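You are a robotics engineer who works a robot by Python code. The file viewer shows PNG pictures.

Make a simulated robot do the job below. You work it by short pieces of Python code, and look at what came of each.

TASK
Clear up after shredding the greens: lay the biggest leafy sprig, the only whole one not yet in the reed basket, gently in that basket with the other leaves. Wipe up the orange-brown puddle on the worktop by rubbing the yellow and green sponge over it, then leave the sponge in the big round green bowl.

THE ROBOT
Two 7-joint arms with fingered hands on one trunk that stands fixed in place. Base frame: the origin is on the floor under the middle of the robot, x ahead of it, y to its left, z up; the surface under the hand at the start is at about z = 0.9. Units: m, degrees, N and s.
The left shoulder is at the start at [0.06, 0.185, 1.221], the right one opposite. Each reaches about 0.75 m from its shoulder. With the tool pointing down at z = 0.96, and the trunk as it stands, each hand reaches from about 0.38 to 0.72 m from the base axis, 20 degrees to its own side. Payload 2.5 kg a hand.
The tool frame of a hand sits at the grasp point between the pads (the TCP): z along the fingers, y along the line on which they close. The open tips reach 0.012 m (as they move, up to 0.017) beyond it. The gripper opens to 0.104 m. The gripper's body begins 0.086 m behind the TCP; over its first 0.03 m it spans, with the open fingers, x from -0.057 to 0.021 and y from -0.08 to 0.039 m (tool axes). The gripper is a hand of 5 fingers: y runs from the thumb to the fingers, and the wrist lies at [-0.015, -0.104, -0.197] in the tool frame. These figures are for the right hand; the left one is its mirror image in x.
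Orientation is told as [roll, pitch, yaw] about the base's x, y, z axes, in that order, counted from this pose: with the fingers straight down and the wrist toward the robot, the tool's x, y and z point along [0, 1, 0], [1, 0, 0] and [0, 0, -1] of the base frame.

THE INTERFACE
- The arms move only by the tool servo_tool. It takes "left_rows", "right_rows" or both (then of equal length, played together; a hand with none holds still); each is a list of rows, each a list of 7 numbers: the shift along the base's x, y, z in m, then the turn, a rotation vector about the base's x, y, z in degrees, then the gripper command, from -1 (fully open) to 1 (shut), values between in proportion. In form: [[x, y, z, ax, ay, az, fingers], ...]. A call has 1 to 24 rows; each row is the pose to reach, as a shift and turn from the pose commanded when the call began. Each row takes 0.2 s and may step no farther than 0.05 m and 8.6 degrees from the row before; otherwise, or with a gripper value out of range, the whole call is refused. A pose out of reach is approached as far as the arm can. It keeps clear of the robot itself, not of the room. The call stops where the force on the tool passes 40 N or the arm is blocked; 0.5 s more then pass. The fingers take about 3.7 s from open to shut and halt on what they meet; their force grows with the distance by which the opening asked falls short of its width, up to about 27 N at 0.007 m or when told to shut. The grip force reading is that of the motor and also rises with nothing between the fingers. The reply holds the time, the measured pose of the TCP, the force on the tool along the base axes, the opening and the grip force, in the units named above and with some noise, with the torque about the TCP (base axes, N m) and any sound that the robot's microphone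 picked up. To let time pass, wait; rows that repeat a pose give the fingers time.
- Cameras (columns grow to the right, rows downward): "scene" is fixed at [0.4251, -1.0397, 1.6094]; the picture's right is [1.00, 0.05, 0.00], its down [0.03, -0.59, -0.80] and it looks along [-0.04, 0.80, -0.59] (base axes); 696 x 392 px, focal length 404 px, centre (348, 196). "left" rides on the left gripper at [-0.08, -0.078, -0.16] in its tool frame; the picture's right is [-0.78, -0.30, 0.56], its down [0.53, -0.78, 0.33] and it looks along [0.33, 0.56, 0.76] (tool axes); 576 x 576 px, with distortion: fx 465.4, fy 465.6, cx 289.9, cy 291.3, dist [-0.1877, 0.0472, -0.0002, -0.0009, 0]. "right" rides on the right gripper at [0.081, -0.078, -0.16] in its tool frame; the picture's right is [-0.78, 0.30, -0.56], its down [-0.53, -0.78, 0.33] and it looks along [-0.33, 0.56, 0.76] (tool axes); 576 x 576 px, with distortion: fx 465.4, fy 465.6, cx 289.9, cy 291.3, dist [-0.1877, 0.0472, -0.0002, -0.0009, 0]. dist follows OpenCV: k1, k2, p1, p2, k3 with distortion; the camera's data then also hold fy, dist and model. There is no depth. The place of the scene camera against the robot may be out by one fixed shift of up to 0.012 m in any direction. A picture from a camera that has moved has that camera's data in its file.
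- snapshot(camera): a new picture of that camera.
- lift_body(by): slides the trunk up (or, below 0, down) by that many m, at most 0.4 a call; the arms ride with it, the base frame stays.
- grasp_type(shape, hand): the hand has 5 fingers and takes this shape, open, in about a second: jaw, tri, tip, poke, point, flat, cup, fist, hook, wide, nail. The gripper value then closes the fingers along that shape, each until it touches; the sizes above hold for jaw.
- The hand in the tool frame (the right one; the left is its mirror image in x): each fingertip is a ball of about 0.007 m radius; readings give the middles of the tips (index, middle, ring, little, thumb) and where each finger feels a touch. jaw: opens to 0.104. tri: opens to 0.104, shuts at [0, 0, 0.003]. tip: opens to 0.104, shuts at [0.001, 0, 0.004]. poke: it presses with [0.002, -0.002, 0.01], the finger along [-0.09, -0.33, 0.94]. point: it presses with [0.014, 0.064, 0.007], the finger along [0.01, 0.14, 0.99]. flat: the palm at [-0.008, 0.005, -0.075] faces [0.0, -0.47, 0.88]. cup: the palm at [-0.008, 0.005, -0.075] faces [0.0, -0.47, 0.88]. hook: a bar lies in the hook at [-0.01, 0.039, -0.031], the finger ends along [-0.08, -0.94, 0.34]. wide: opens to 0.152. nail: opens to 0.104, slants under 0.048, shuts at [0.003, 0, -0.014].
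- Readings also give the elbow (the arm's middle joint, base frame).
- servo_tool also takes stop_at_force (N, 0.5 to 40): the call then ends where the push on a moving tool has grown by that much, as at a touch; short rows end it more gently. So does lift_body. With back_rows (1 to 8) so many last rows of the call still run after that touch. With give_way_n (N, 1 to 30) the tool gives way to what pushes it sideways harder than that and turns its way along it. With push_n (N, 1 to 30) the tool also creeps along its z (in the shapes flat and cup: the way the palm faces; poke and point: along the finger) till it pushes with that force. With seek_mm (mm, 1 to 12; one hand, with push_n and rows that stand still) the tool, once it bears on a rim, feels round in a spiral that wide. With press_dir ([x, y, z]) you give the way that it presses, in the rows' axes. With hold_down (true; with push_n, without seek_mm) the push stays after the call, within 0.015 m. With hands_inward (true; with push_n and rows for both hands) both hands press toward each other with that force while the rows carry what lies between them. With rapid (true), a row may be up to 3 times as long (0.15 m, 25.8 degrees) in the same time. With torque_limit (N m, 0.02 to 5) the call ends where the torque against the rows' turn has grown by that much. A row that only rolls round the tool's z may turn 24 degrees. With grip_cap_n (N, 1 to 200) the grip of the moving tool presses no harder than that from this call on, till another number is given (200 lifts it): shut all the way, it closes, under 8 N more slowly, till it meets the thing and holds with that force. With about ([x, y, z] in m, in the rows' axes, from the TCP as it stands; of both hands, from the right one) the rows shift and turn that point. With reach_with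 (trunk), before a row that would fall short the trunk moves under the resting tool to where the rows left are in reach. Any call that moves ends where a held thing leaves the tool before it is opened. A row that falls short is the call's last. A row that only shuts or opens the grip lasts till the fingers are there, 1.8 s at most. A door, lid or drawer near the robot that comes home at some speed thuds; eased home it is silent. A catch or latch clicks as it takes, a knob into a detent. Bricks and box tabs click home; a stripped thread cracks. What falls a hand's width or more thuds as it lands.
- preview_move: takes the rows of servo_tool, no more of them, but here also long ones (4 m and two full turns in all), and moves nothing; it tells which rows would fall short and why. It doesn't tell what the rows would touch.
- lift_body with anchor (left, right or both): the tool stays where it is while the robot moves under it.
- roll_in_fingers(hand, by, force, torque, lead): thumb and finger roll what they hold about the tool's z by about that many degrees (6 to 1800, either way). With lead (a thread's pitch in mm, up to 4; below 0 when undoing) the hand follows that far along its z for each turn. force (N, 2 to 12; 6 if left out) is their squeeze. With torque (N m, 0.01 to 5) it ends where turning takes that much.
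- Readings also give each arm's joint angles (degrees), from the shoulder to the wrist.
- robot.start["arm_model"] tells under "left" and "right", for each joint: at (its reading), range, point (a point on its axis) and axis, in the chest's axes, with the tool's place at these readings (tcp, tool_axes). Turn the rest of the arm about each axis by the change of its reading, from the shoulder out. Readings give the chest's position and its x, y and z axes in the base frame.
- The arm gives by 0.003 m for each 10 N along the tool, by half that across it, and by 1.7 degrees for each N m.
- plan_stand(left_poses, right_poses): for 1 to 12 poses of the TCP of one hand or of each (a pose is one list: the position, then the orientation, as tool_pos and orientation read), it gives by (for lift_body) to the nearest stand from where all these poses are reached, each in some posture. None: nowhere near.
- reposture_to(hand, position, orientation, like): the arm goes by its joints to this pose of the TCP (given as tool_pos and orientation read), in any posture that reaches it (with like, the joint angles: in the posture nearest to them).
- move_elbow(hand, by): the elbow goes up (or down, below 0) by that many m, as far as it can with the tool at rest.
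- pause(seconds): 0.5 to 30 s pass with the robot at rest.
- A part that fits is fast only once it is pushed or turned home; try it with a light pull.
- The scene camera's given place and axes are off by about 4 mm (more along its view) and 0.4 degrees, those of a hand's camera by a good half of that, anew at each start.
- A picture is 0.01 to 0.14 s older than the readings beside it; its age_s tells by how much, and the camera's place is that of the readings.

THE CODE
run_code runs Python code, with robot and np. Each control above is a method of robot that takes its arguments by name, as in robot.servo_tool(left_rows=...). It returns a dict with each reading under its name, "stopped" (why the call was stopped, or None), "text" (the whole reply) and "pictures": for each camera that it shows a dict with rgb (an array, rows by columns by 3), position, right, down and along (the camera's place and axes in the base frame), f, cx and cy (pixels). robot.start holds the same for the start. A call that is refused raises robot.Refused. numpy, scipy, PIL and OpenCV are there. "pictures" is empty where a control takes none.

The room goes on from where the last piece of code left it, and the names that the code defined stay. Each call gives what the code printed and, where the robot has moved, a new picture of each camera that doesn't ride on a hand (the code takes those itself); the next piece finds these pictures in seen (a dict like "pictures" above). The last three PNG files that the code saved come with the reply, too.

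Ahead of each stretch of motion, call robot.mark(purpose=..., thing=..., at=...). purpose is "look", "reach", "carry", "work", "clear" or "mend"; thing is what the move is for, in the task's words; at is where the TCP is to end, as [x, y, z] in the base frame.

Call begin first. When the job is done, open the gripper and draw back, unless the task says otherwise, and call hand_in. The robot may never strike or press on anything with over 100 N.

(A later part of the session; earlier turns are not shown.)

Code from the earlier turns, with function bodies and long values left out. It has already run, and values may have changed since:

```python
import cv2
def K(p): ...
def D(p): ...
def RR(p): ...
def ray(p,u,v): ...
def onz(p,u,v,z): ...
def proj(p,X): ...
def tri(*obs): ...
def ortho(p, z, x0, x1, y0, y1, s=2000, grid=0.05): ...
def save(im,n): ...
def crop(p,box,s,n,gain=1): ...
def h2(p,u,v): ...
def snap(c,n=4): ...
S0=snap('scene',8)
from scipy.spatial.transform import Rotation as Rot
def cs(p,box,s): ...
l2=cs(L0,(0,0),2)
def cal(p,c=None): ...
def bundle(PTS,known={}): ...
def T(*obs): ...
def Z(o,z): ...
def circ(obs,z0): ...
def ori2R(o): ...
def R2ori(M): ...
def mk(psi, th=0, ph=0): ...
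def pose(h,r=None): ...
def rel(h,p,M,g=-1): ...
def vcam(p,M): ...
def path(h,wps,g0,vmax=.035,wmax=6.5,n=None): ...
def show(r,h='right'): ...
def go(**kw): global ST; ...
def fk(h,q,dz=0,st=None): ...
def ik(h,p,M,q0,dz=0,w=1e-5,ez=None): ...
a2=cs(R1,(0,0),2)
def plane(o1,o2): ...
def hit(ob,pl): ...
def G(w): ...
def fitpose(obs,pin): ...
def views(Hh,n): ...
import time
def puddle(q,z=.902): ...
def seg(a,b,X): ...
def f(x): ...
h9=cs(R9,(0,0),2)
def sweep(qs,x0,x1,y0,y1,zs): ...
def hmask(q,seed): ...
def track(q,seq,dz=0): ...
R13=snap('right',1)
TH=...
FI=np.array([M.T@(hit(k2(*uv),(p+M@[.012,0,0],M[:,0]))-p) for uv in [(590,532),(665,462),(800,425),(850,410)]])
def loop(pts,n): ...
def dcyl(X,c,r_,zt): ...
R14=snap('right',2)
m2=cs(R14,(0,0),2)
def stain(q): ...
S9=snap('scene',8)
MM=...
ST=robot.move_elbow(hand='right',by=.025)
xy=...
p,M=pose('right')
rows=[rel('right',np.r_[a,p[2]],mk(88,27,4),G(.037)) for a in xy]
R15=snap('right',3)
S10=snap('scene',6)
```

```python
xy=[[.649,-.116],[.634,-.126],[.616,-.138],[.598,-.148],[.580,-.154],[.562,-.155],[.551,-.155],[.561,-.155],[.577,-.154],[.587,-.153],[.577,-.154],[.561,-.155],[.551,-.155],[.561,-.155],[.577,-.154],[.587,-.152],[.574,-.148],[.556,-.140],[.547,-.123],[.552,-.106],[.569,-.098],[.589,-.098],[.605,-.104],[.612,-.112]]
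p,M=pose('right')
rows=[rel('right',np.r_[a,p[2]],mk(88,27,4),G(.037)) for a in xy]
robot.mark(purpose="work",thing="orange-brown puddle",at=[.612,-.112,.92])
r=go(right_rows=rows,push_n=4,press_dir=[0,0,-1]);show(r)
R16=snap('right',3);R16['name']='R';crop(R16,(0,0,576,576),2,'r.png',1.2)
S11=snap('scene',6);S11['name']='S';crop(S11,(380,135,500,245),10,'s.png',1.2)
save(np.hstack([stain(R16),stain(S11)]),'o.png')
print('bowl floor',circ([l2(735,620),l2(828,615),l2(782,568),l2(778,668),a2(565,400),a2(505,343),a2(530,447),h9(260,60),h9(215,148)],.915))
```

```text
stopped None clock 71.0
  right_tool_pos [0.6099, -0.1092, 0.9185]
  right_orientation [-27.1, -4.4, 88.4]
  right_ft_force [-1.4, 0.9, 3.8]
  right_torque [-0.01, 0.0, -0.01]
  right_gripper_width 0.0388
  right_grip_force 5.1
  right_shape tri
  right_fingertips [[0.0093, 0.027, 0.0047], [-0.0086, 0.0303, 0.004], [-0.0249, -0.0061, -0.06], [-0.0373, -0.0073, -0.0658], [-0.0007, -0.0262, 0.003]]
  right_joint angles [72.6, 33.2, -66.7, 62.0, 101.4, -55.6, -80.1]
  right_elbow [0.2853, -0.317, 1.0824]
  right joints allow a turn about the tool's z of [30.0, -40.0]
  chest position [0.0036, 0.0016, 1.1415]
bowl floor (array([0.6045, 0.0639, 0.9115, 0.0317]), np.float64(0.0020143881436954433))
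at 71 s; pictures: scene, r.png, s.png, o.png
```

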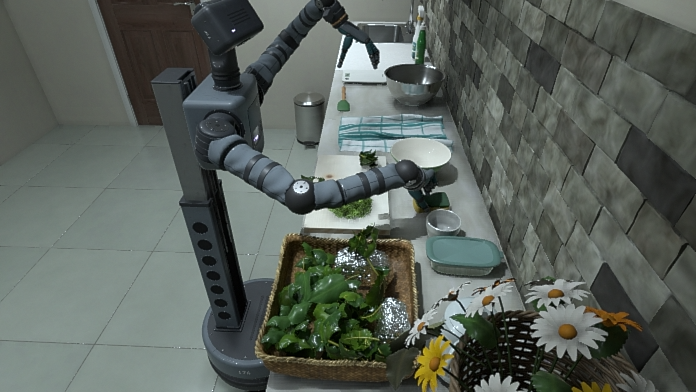

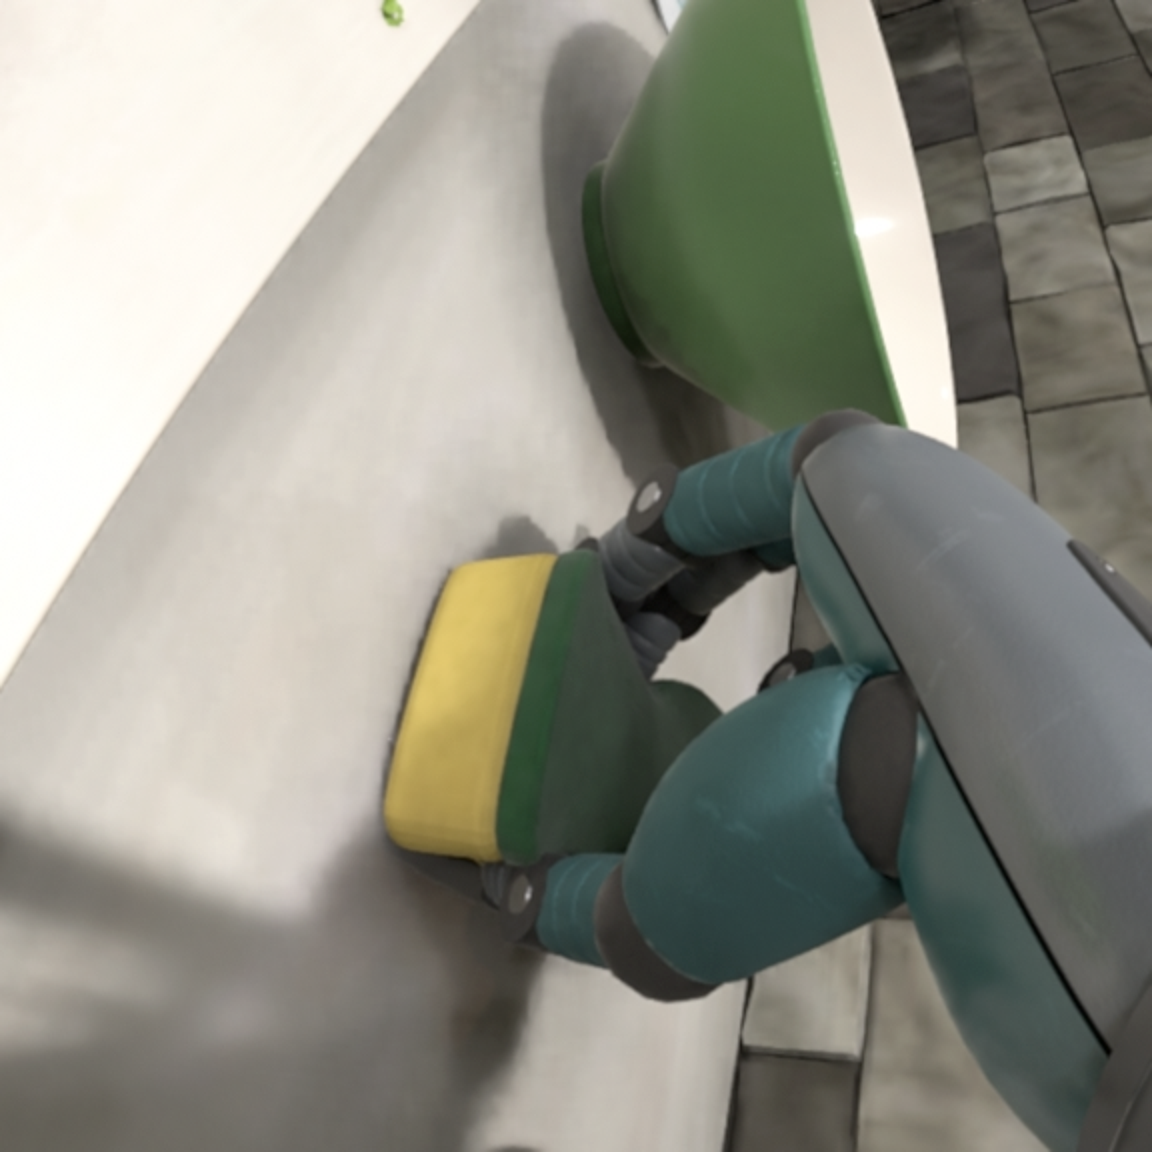

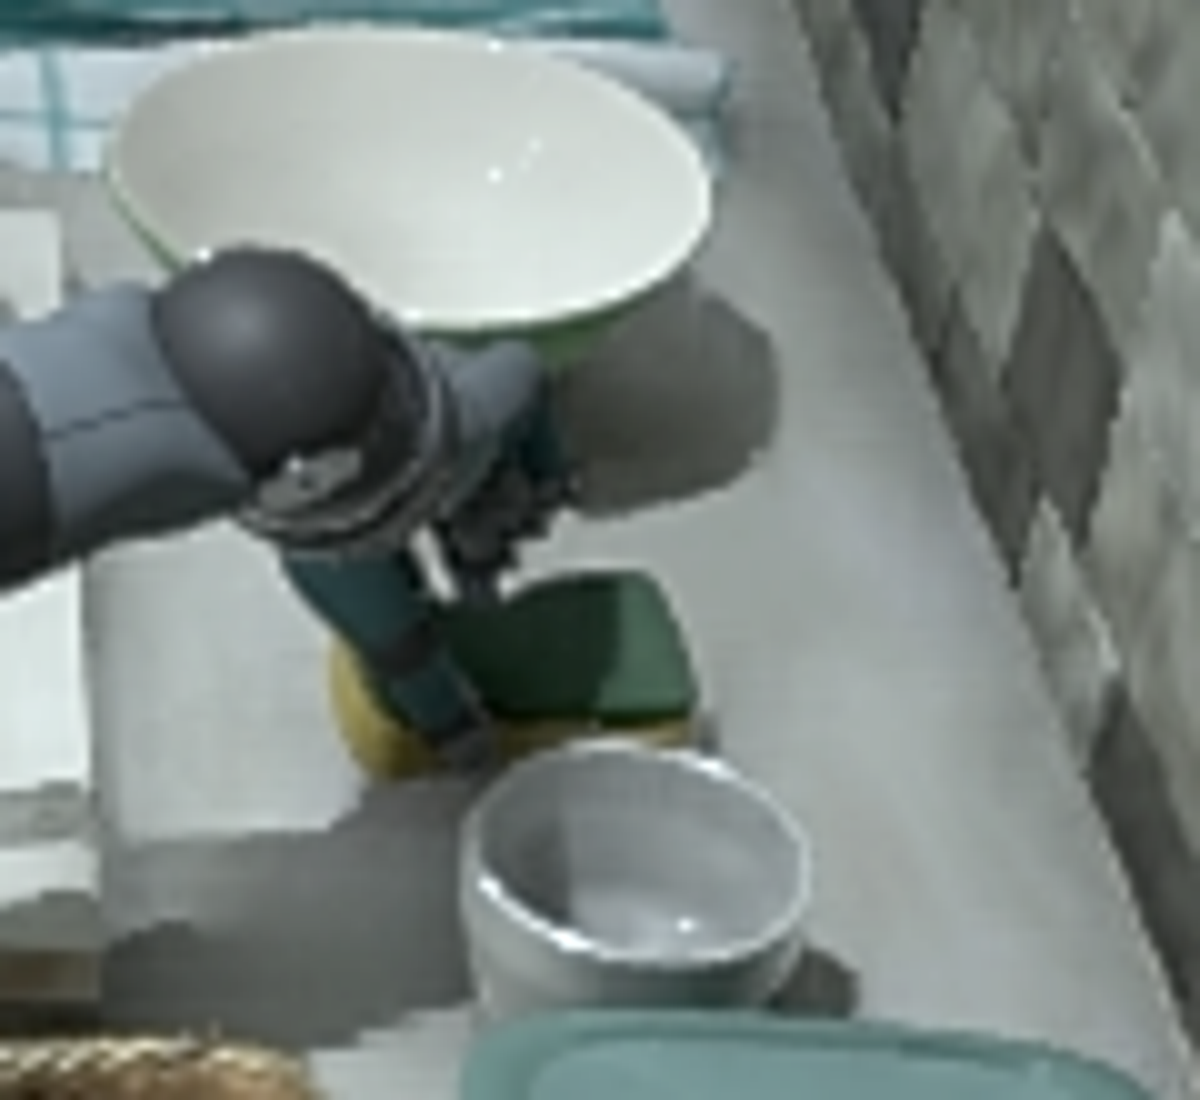

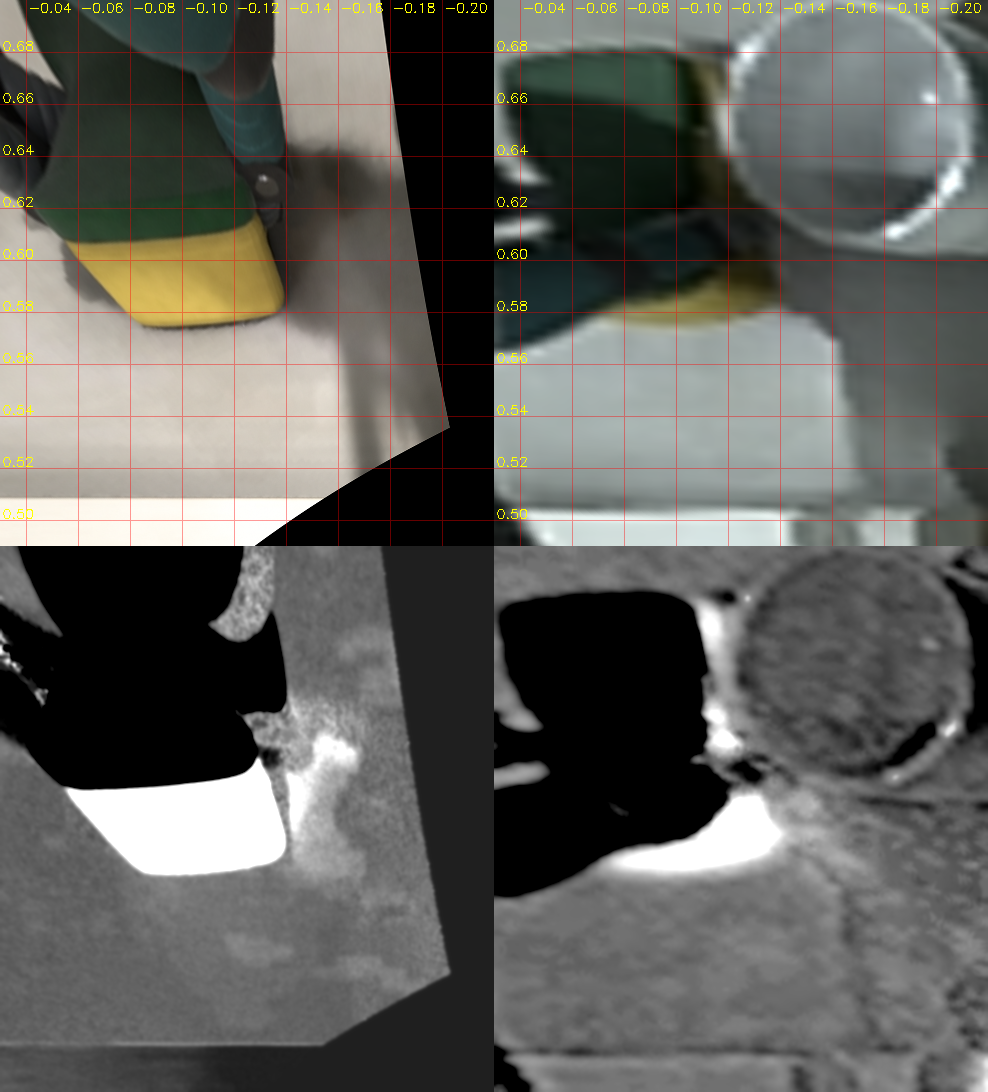

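```python
for q in (R13,R14,R15,R16):
    im=cv2.GaussianBlur(q['rgb'].astype(np.float32),(0,0),2)
    print([im[int(v),int(u)].round().tolist() for u,v in proj(cal(q),[[.621,-.161,.903],[.56,-.12,.903],[.54,-.06,.903]])])
wps=[([.608,-.108,.975],mk(88,27,3),G(.037)),([.602,-.075,1.035],mk(86,27,2),G(.037)),([.594,.02,1.042],mk(82,26,1),G(.037)),([.590,.060,1.015],mk(80,25,1),G(.037)),([.590,.064,.98],mk(80,25,1),G(.037))]
rows=path('right',wps,G(.037),vmax=.025)
p,M=pose('right')
SPG=np.array([M.T@np.array([a,b,-.018]) for a in (-.033,.014,.061) for b in (-.034,0,.034)])
def drim(X): return np.hypot(np.linalg.norm(X[:,:2]-[.604,.064],axis=1)-.094,X[:,2]-.986).min()
print([round(drim(np.vstack([SPG,TH,FI])@(Rot.from_rotvec(w[3:6],degrees=True).as_matrix()@M).T+p+w[:3]),3).item() for w in rows])
print(len(rows),robot.preview_move(right_rows=rows)['text'].split('\n')[0])
robot.mark(purpose="carry",thing="yellow and green sponge",at=[.590,.064,.948])
r=go(right_rows=rows);show(r)
R17=snap('right',2);R17['name']='R';crop(R17,(0,0,576,576),2,'r.png',1.1)
S12=snap('scene',4);S12['name']='S';crop(S12,(370,105,500,245),8,'s.png',1.1)
```

```text
[[86.0, 82.0, 76.0], [176.0, 121.0, 73.0], [209.0, 203.0, 192.0]]
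[[110.0, 97.0, 87.0], [213.0, 203.0, 190.0], [211.0, 205.0, 194.0]]
[[107.0, 99.0, 91.0], [220.0, 212.0, 199.0], [215.0, 209.0, 197.0]]
[[59.0, 53.0, 44.0], [205.0, 197.0, 184.0], [211.0, 205.0, 193.0]]
[0.043, 0.029, 0.022, 0.026, 0.032, 0.033, 0.032, 0.033, 0.037, 0.039, 0.037, 0.034, 0.033, 0.035, 0.032]
15 every row is in reach
stopped None clock 75.2
  right_tool_pos [0.5941, 0.0625, 0.9793]
  right_orientation [-25.1, -0.5, 79.8]
  right_ft_force [0.2, -0.1, -1.1]
  right_torque [-0.02, -0.03, 0.01]
  right_gripper_width 0.0372
  right_grip_force 1.3
  right_shape tri
  right_fingertips [[0.0093, 0.027, 0.0047], [-0.0082, 0.0291, 0.0033], [-0.0246, -0.0069, -0.0579], [-0.0365, -0.0086, -0.0641], [0.0007, -0.0268, 0.0038]]
  right_joint angles [87.2, 11.3, -78.8, 63.8, 81.9, -53.9, -36.5]
  right_elbow [0.3264, -0.2207, 1.1318]
  right joints allow a turn about the tool's z of [130.0, -30.0]
  chest position [0.0052, 0.0013, 1.1389]
at 75 s; pictures: scene, r.png, s.png
```

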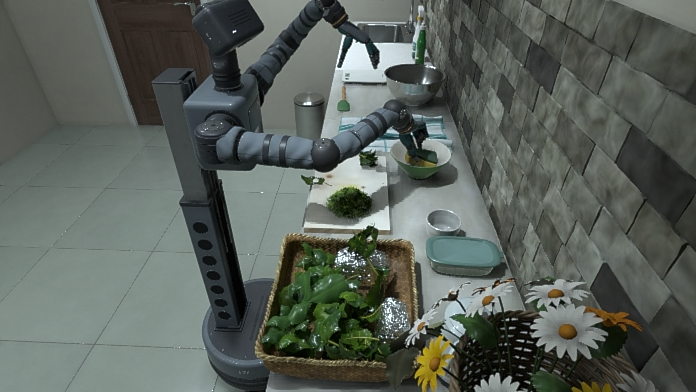

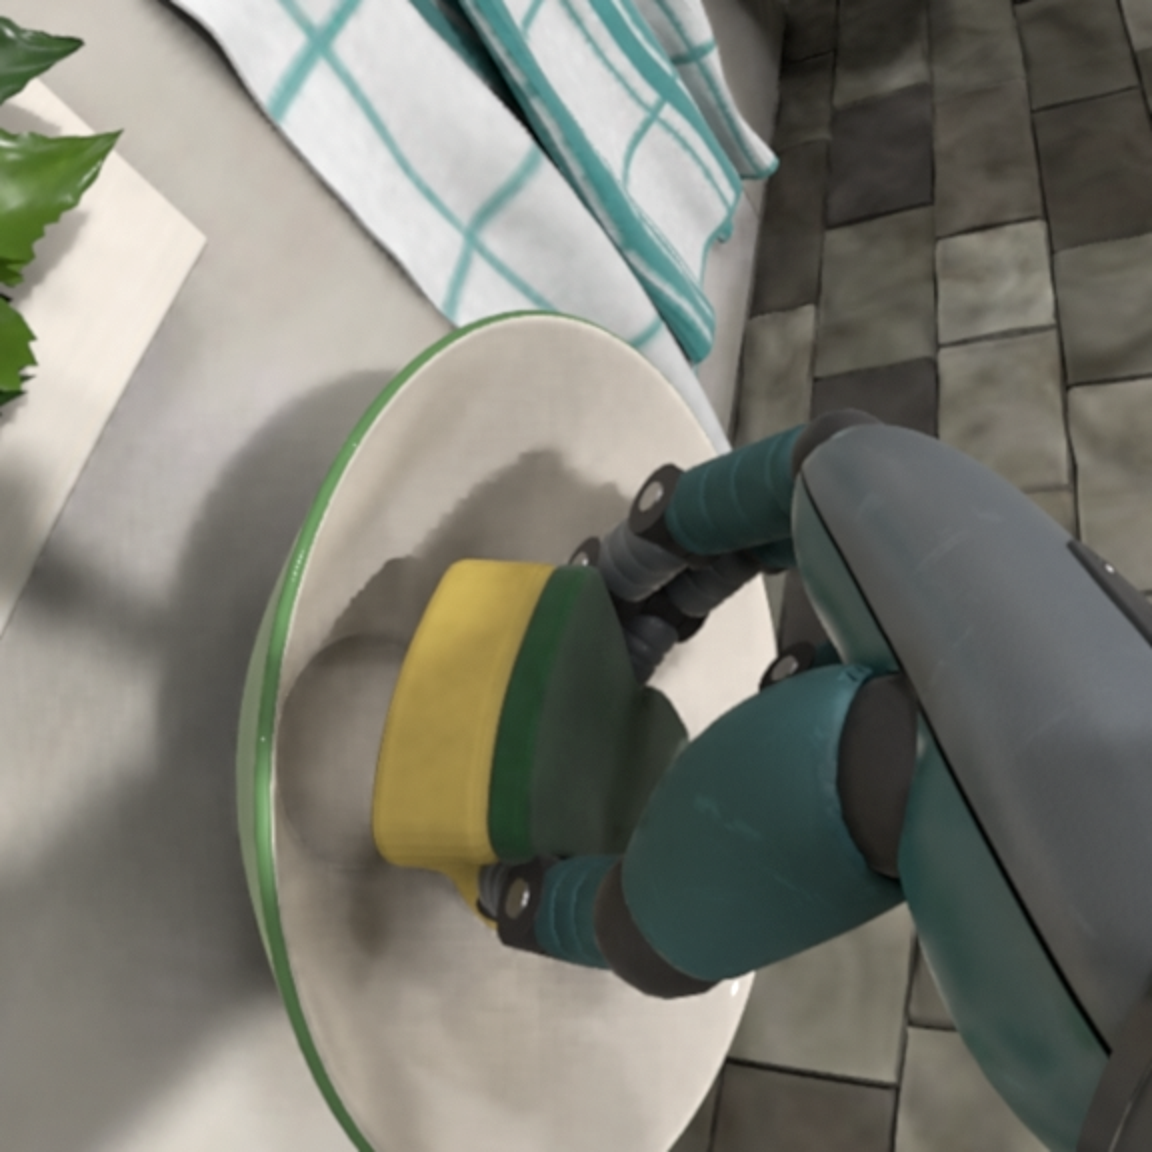

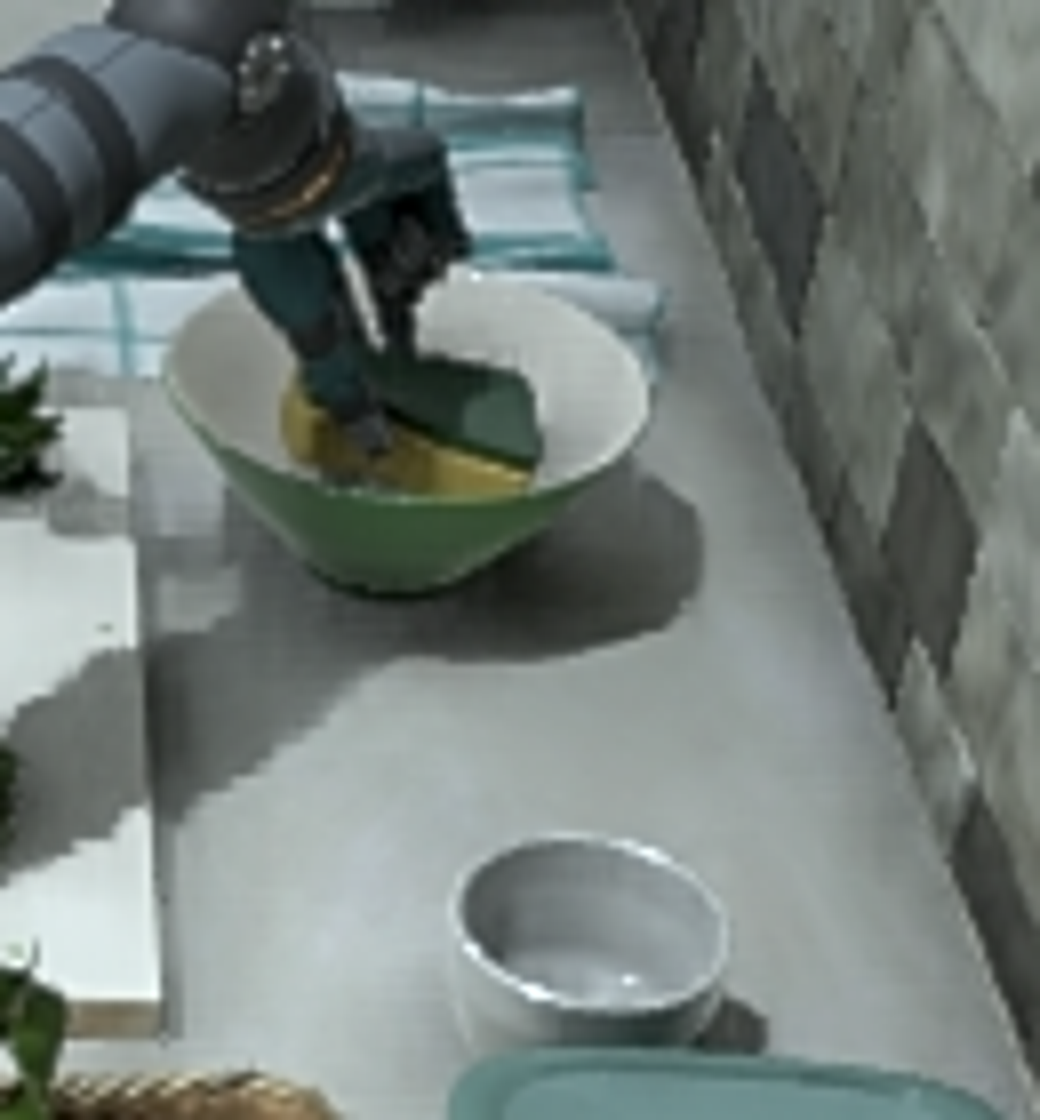

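```python
robot.mark(purpose="carry",thing="yellow and green sponge",at=[.589,.066,.948])
r=go(right_rows=path('right',[([.589,.066,.946],mk(80,25,1),G(.037))],G(.037),n=5),stop_at_force=1.5);show(r)
if r['right_tool_pos'][2]<.965:
    robot.mark(purpose="clear",thing="yellow and green sponge",at=r['right_tool_pos'])
    r=go(right_rows=[[0,0,0,0,0,0,G(.072)]]);show(r)
time.sleep(.5)
R18=snap('right',1);R18['name']='R';crop(R18,(0,0,576,576),2,'r.png',1.1)
S13=snap('scene',3);S13['name']='S';crop(S13,(370,105,500,245),8,'s.png',1.1)
```

```text
stopped stopped in row 5 (right hand): the force on the tool changed by as much as was asked; the commanded pose now lies on the row's line, as far along as the tool got clock 77.4
  right_tool_pos [0.5891, 0.0656, 0.9503]
  right_orientation [-25.2, -1.1, 79.9]
  right_ft_force [0.3, 0.5, 2.0]
  right_torque [0.03, 0.0, 0.01]
  right_gripper_width 0.0351
  right_grip_force 3.7
  right_shape tri
  right_fingertips [[0.0091, 0.0262, 0.004], [-0.008, 0.0279, 0.0043], [-0.025, -0.0052, -0.0631], [-0.0372, -0.0057, -0.068], [-0.0017, -0.0232, 0.003]]
  right_joint angles [83.7, 11.9, -79.7, 65.6, 79.0, -50.8, -35.0]
  right_elbow [0.3271, -0.2228, 1.1139]
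  right joints allow a turn about the tool's z of [120.0, -30.0]
  chest position [0.0049, 0.0014, 1.1389]
stopped None clock 78.7
  right_tool_pos [0.5889, 0.0653, 0.9503]
  right_orientation [-25.1, -1.0, 80.0]
  right_ft_force [-0.2, 0.5, 0.4]
  right_mean force [-0.03, 0.0, 0.49]
  right_torque [0.0, 0.01, -0.01]
  right_gripper_width 0.0728
  right_grip_force 0.1
  right_shape tri
  right_fingertips [[0.0088, 0.0435, 0.0042], [-0.0087, 0.0434, 0.0044], [-0.0253, -0.0067, -0.0559], [-0.0369, -0.0078, -0.0616], [0.0003, -0.0442, 0.0028]]
  right_joint angles [83.7, 12.0, -79.7, 65.8, 79.0, -50.9, -34.9]
  right_elbow [0.3277, -0.2229, 1.1123]
  right joints allow a turn about the tool's z of [120.0, -30.0]
  chest position [0.0052, 0.0013, 1.1389]
at 79 s; pictures: scene, r.png, s.png
```

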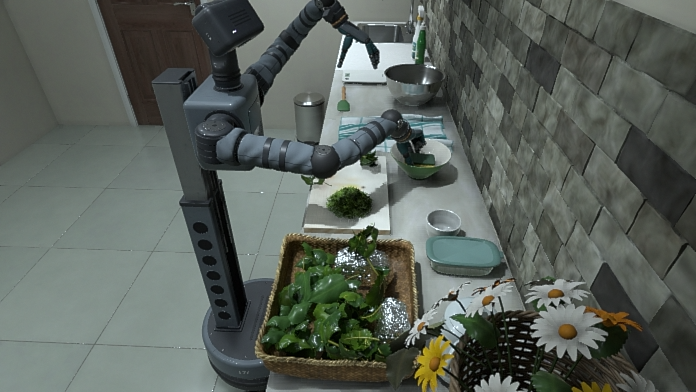

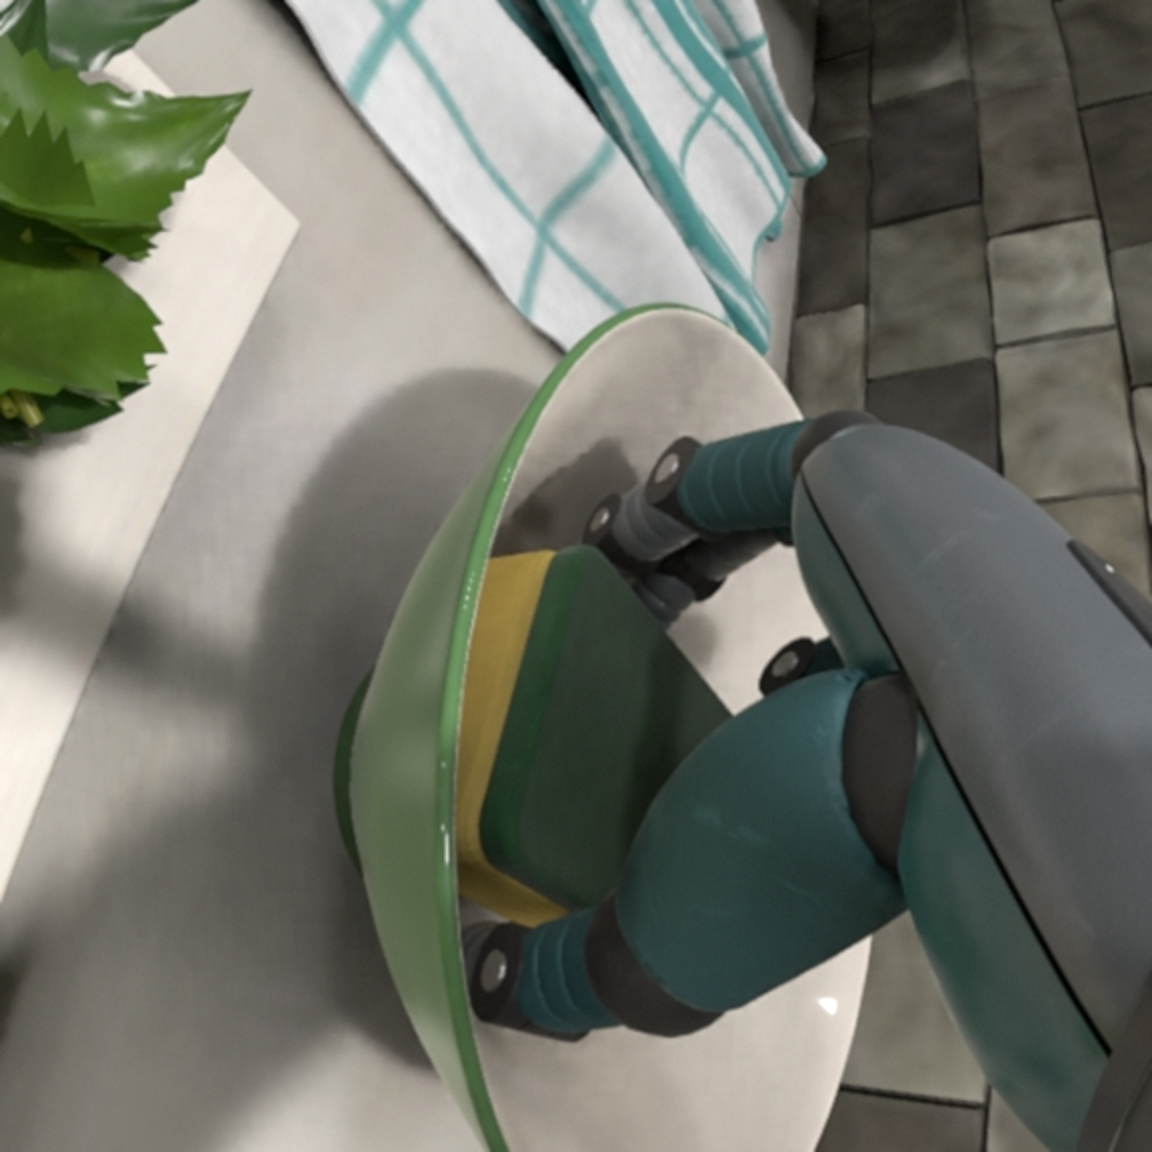

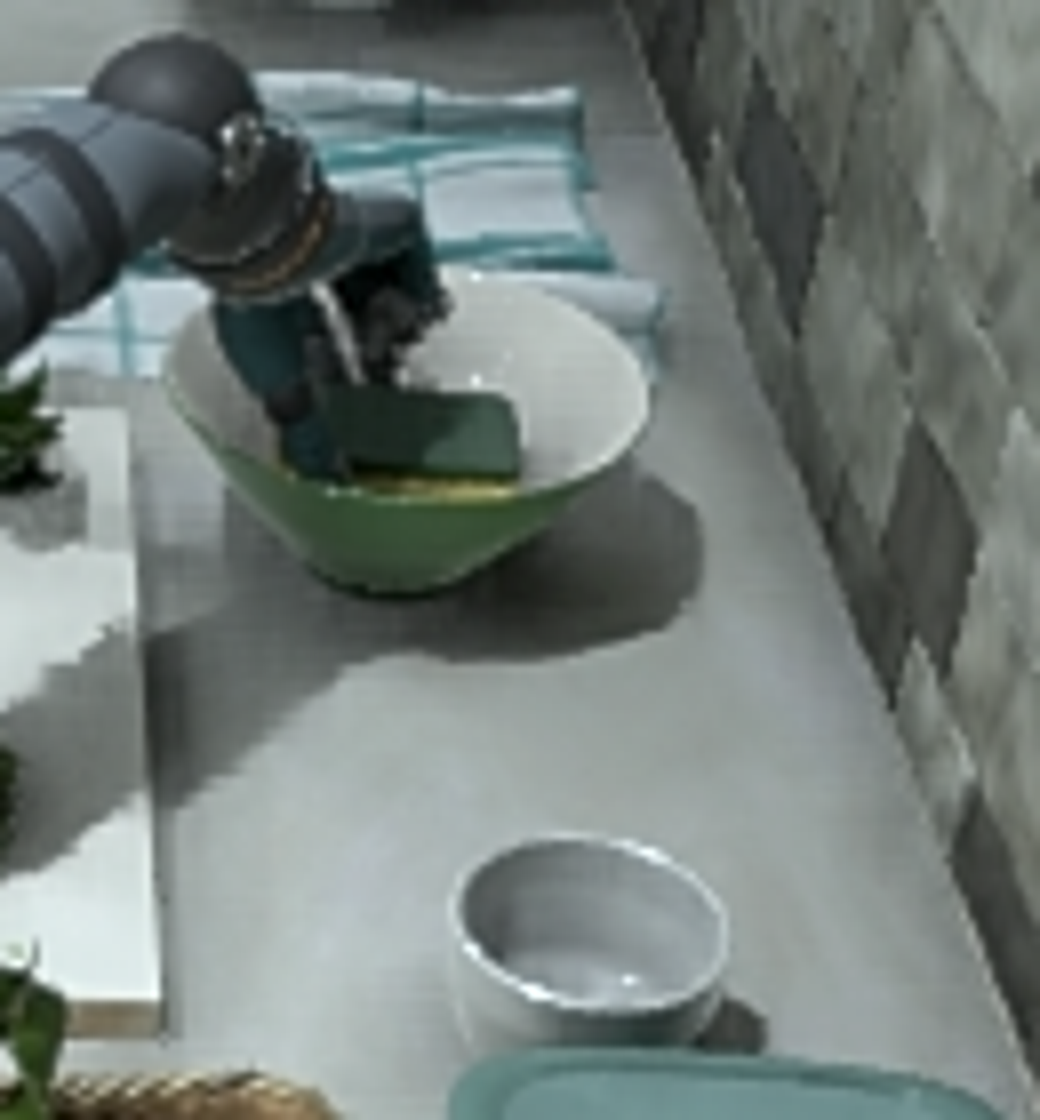

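```python
pe=[.47,-.19,1.12];Me=mk(50,5)
print(proj(vcam(pe,Me),[[.62,-.16,.903],[.53,-.12,.903],[.604,.064,.95]]))
wps=[([.587,.065,1.01],mk(80,25,1),G(.078)),([.565,.025,1.075],mk(74,21),-1),(pe,Me,-1)]
rows=path('right',wps,G(.072),vmax=.032)
track(np.array(ST['right_joint angles']),[([.565,.025,1.075],(74,21)),(pe,(50,5))])
t=robot.preview_move(right_rows=rows)['text'].split('\n')[0];print(t)
if t.startswith('every'):
    robot.mark(purpose="clear",thing="yellow and green sponge",at=pe)
    r=go(right_rows=rows);show(r)
R19=snap('right',4);R19['name']='R';crop(R19,(0,0,576,576),2,'r.png',1.0)
S14=snap('scene',6);S14['name']='S'
save(cv2.resize(np.hstack([S0['rgb'][100:392,245:520],S14['rgb'][100:392,245:520]]),None,fx=3,fy=3,interpolation=cv2.INTER_CUBIC),'s.png')
save(np.hstack([stain(R19),stain(S14)]),'o.png')
```

```text
[[255.5842 351.7425]
 [164.0297 322.1527]
 [219.6866 122.4287]]
[0.565, 0.025, 1.075] [ 98.  17. -74.  69.  87. -68. -27.] [ 0.323 -0.241  1.18 ]
[0.47, -0.19, 1.12] [101.  55. -67.  92. 101. -85. -10.] [ 0.225 -0.394  1.181]
every row is in reach
stopped None clock 82.5
  right_tool_pos [0.4683, -0.1896, 1.1201]
  right_orientation [-4.9, -0.4, 49.8]
  right_ft_force [0.0, -0.5, 0.5]
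  right_torque [0.0, 0.0, 0.02]
  right_gripper_width 0.0973
  right_grip_force 0.1
  right_shape tri
  right_fingertips [[0.0092, 0.0575, 0.003], [-0.0089, 0.0599, 0.0043], [-0.0245, -0.0065, -0.0552], [-0.0345, -0.0079, -0.062], [0.0004, -0.0602, 0.0012]]
  right_joint angles [100.4, 55.7, -65.4, 93.7, 100.1, -84.7, -9.3]
  right_elbow [0.2228, -0.4001, 1.179]
  right joints allow a turn about the tool's z of [170.0, -70.0]
  chest position [0.0039, 0.0003, 1.1396]
at 86 s; pictures: scene, r.png, s.png, o.png
```

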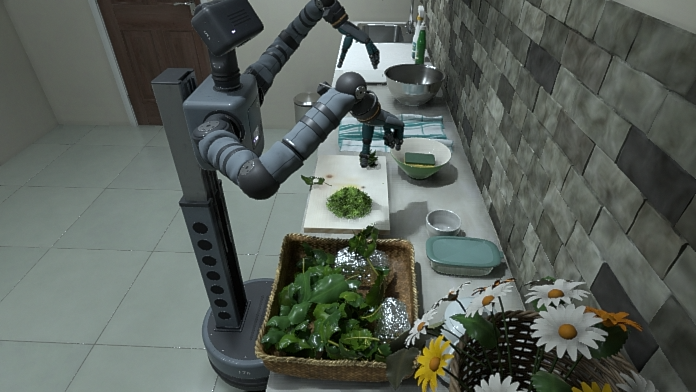

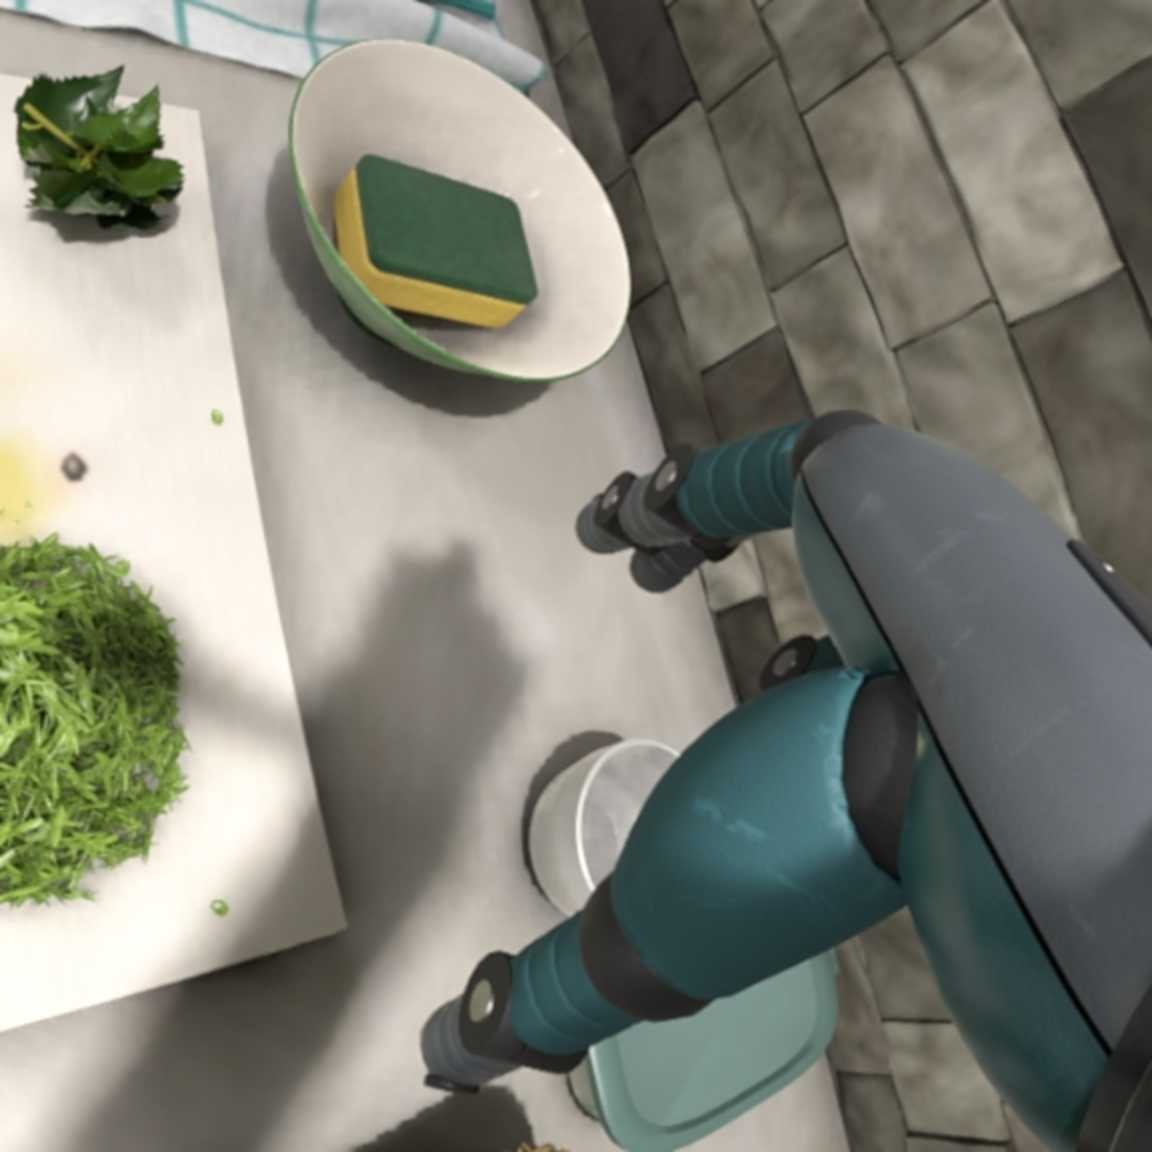

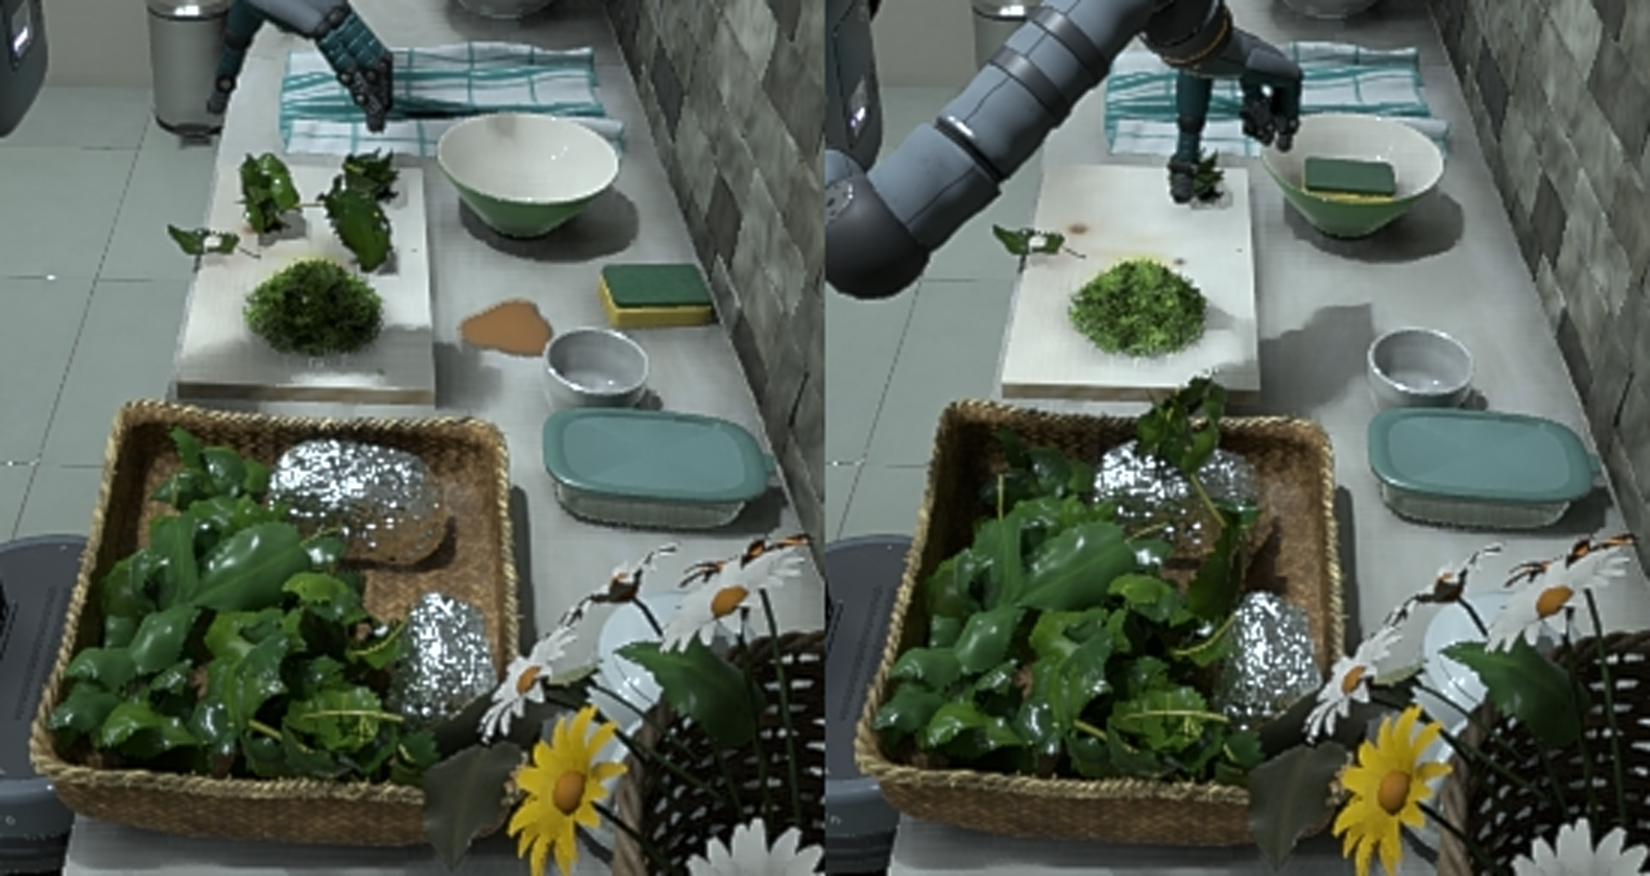

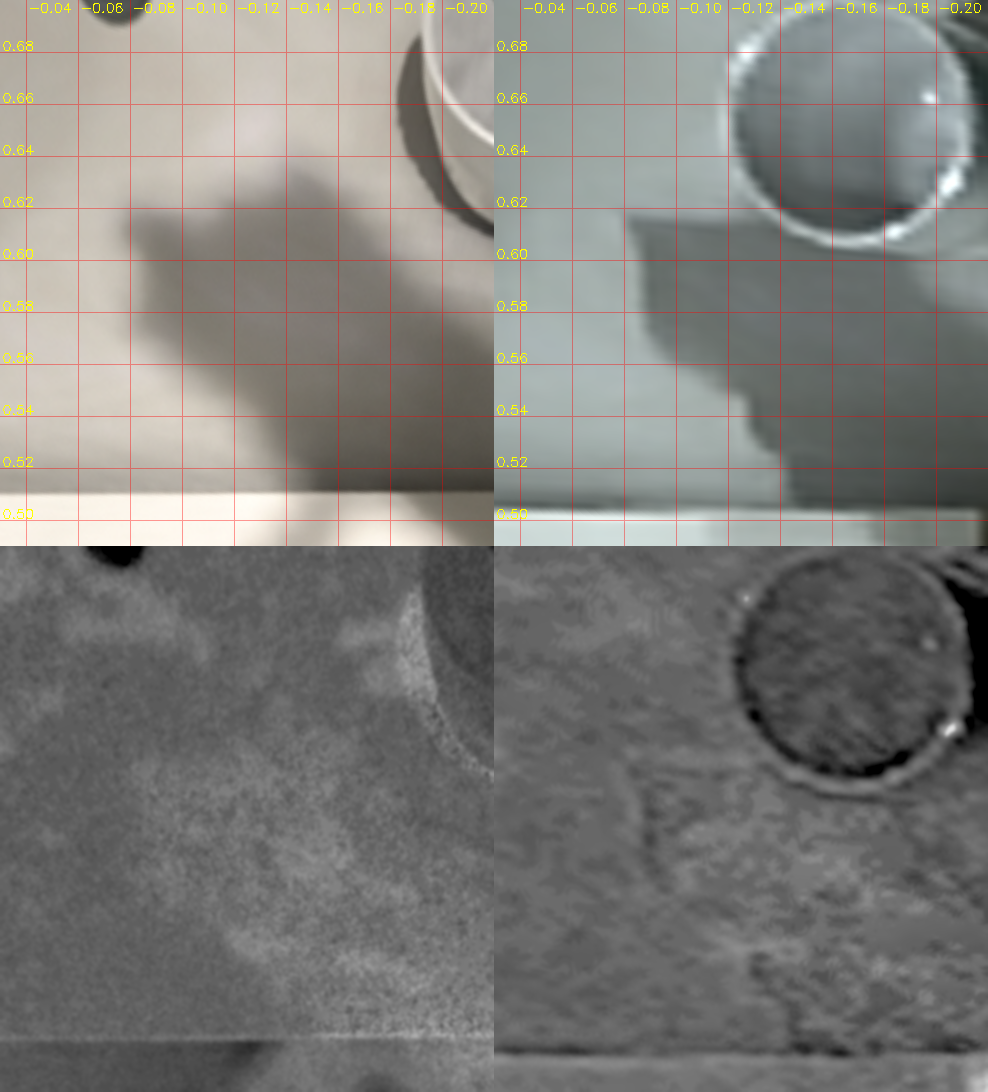

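Request:
hand_in()

```text
Handed in.
```

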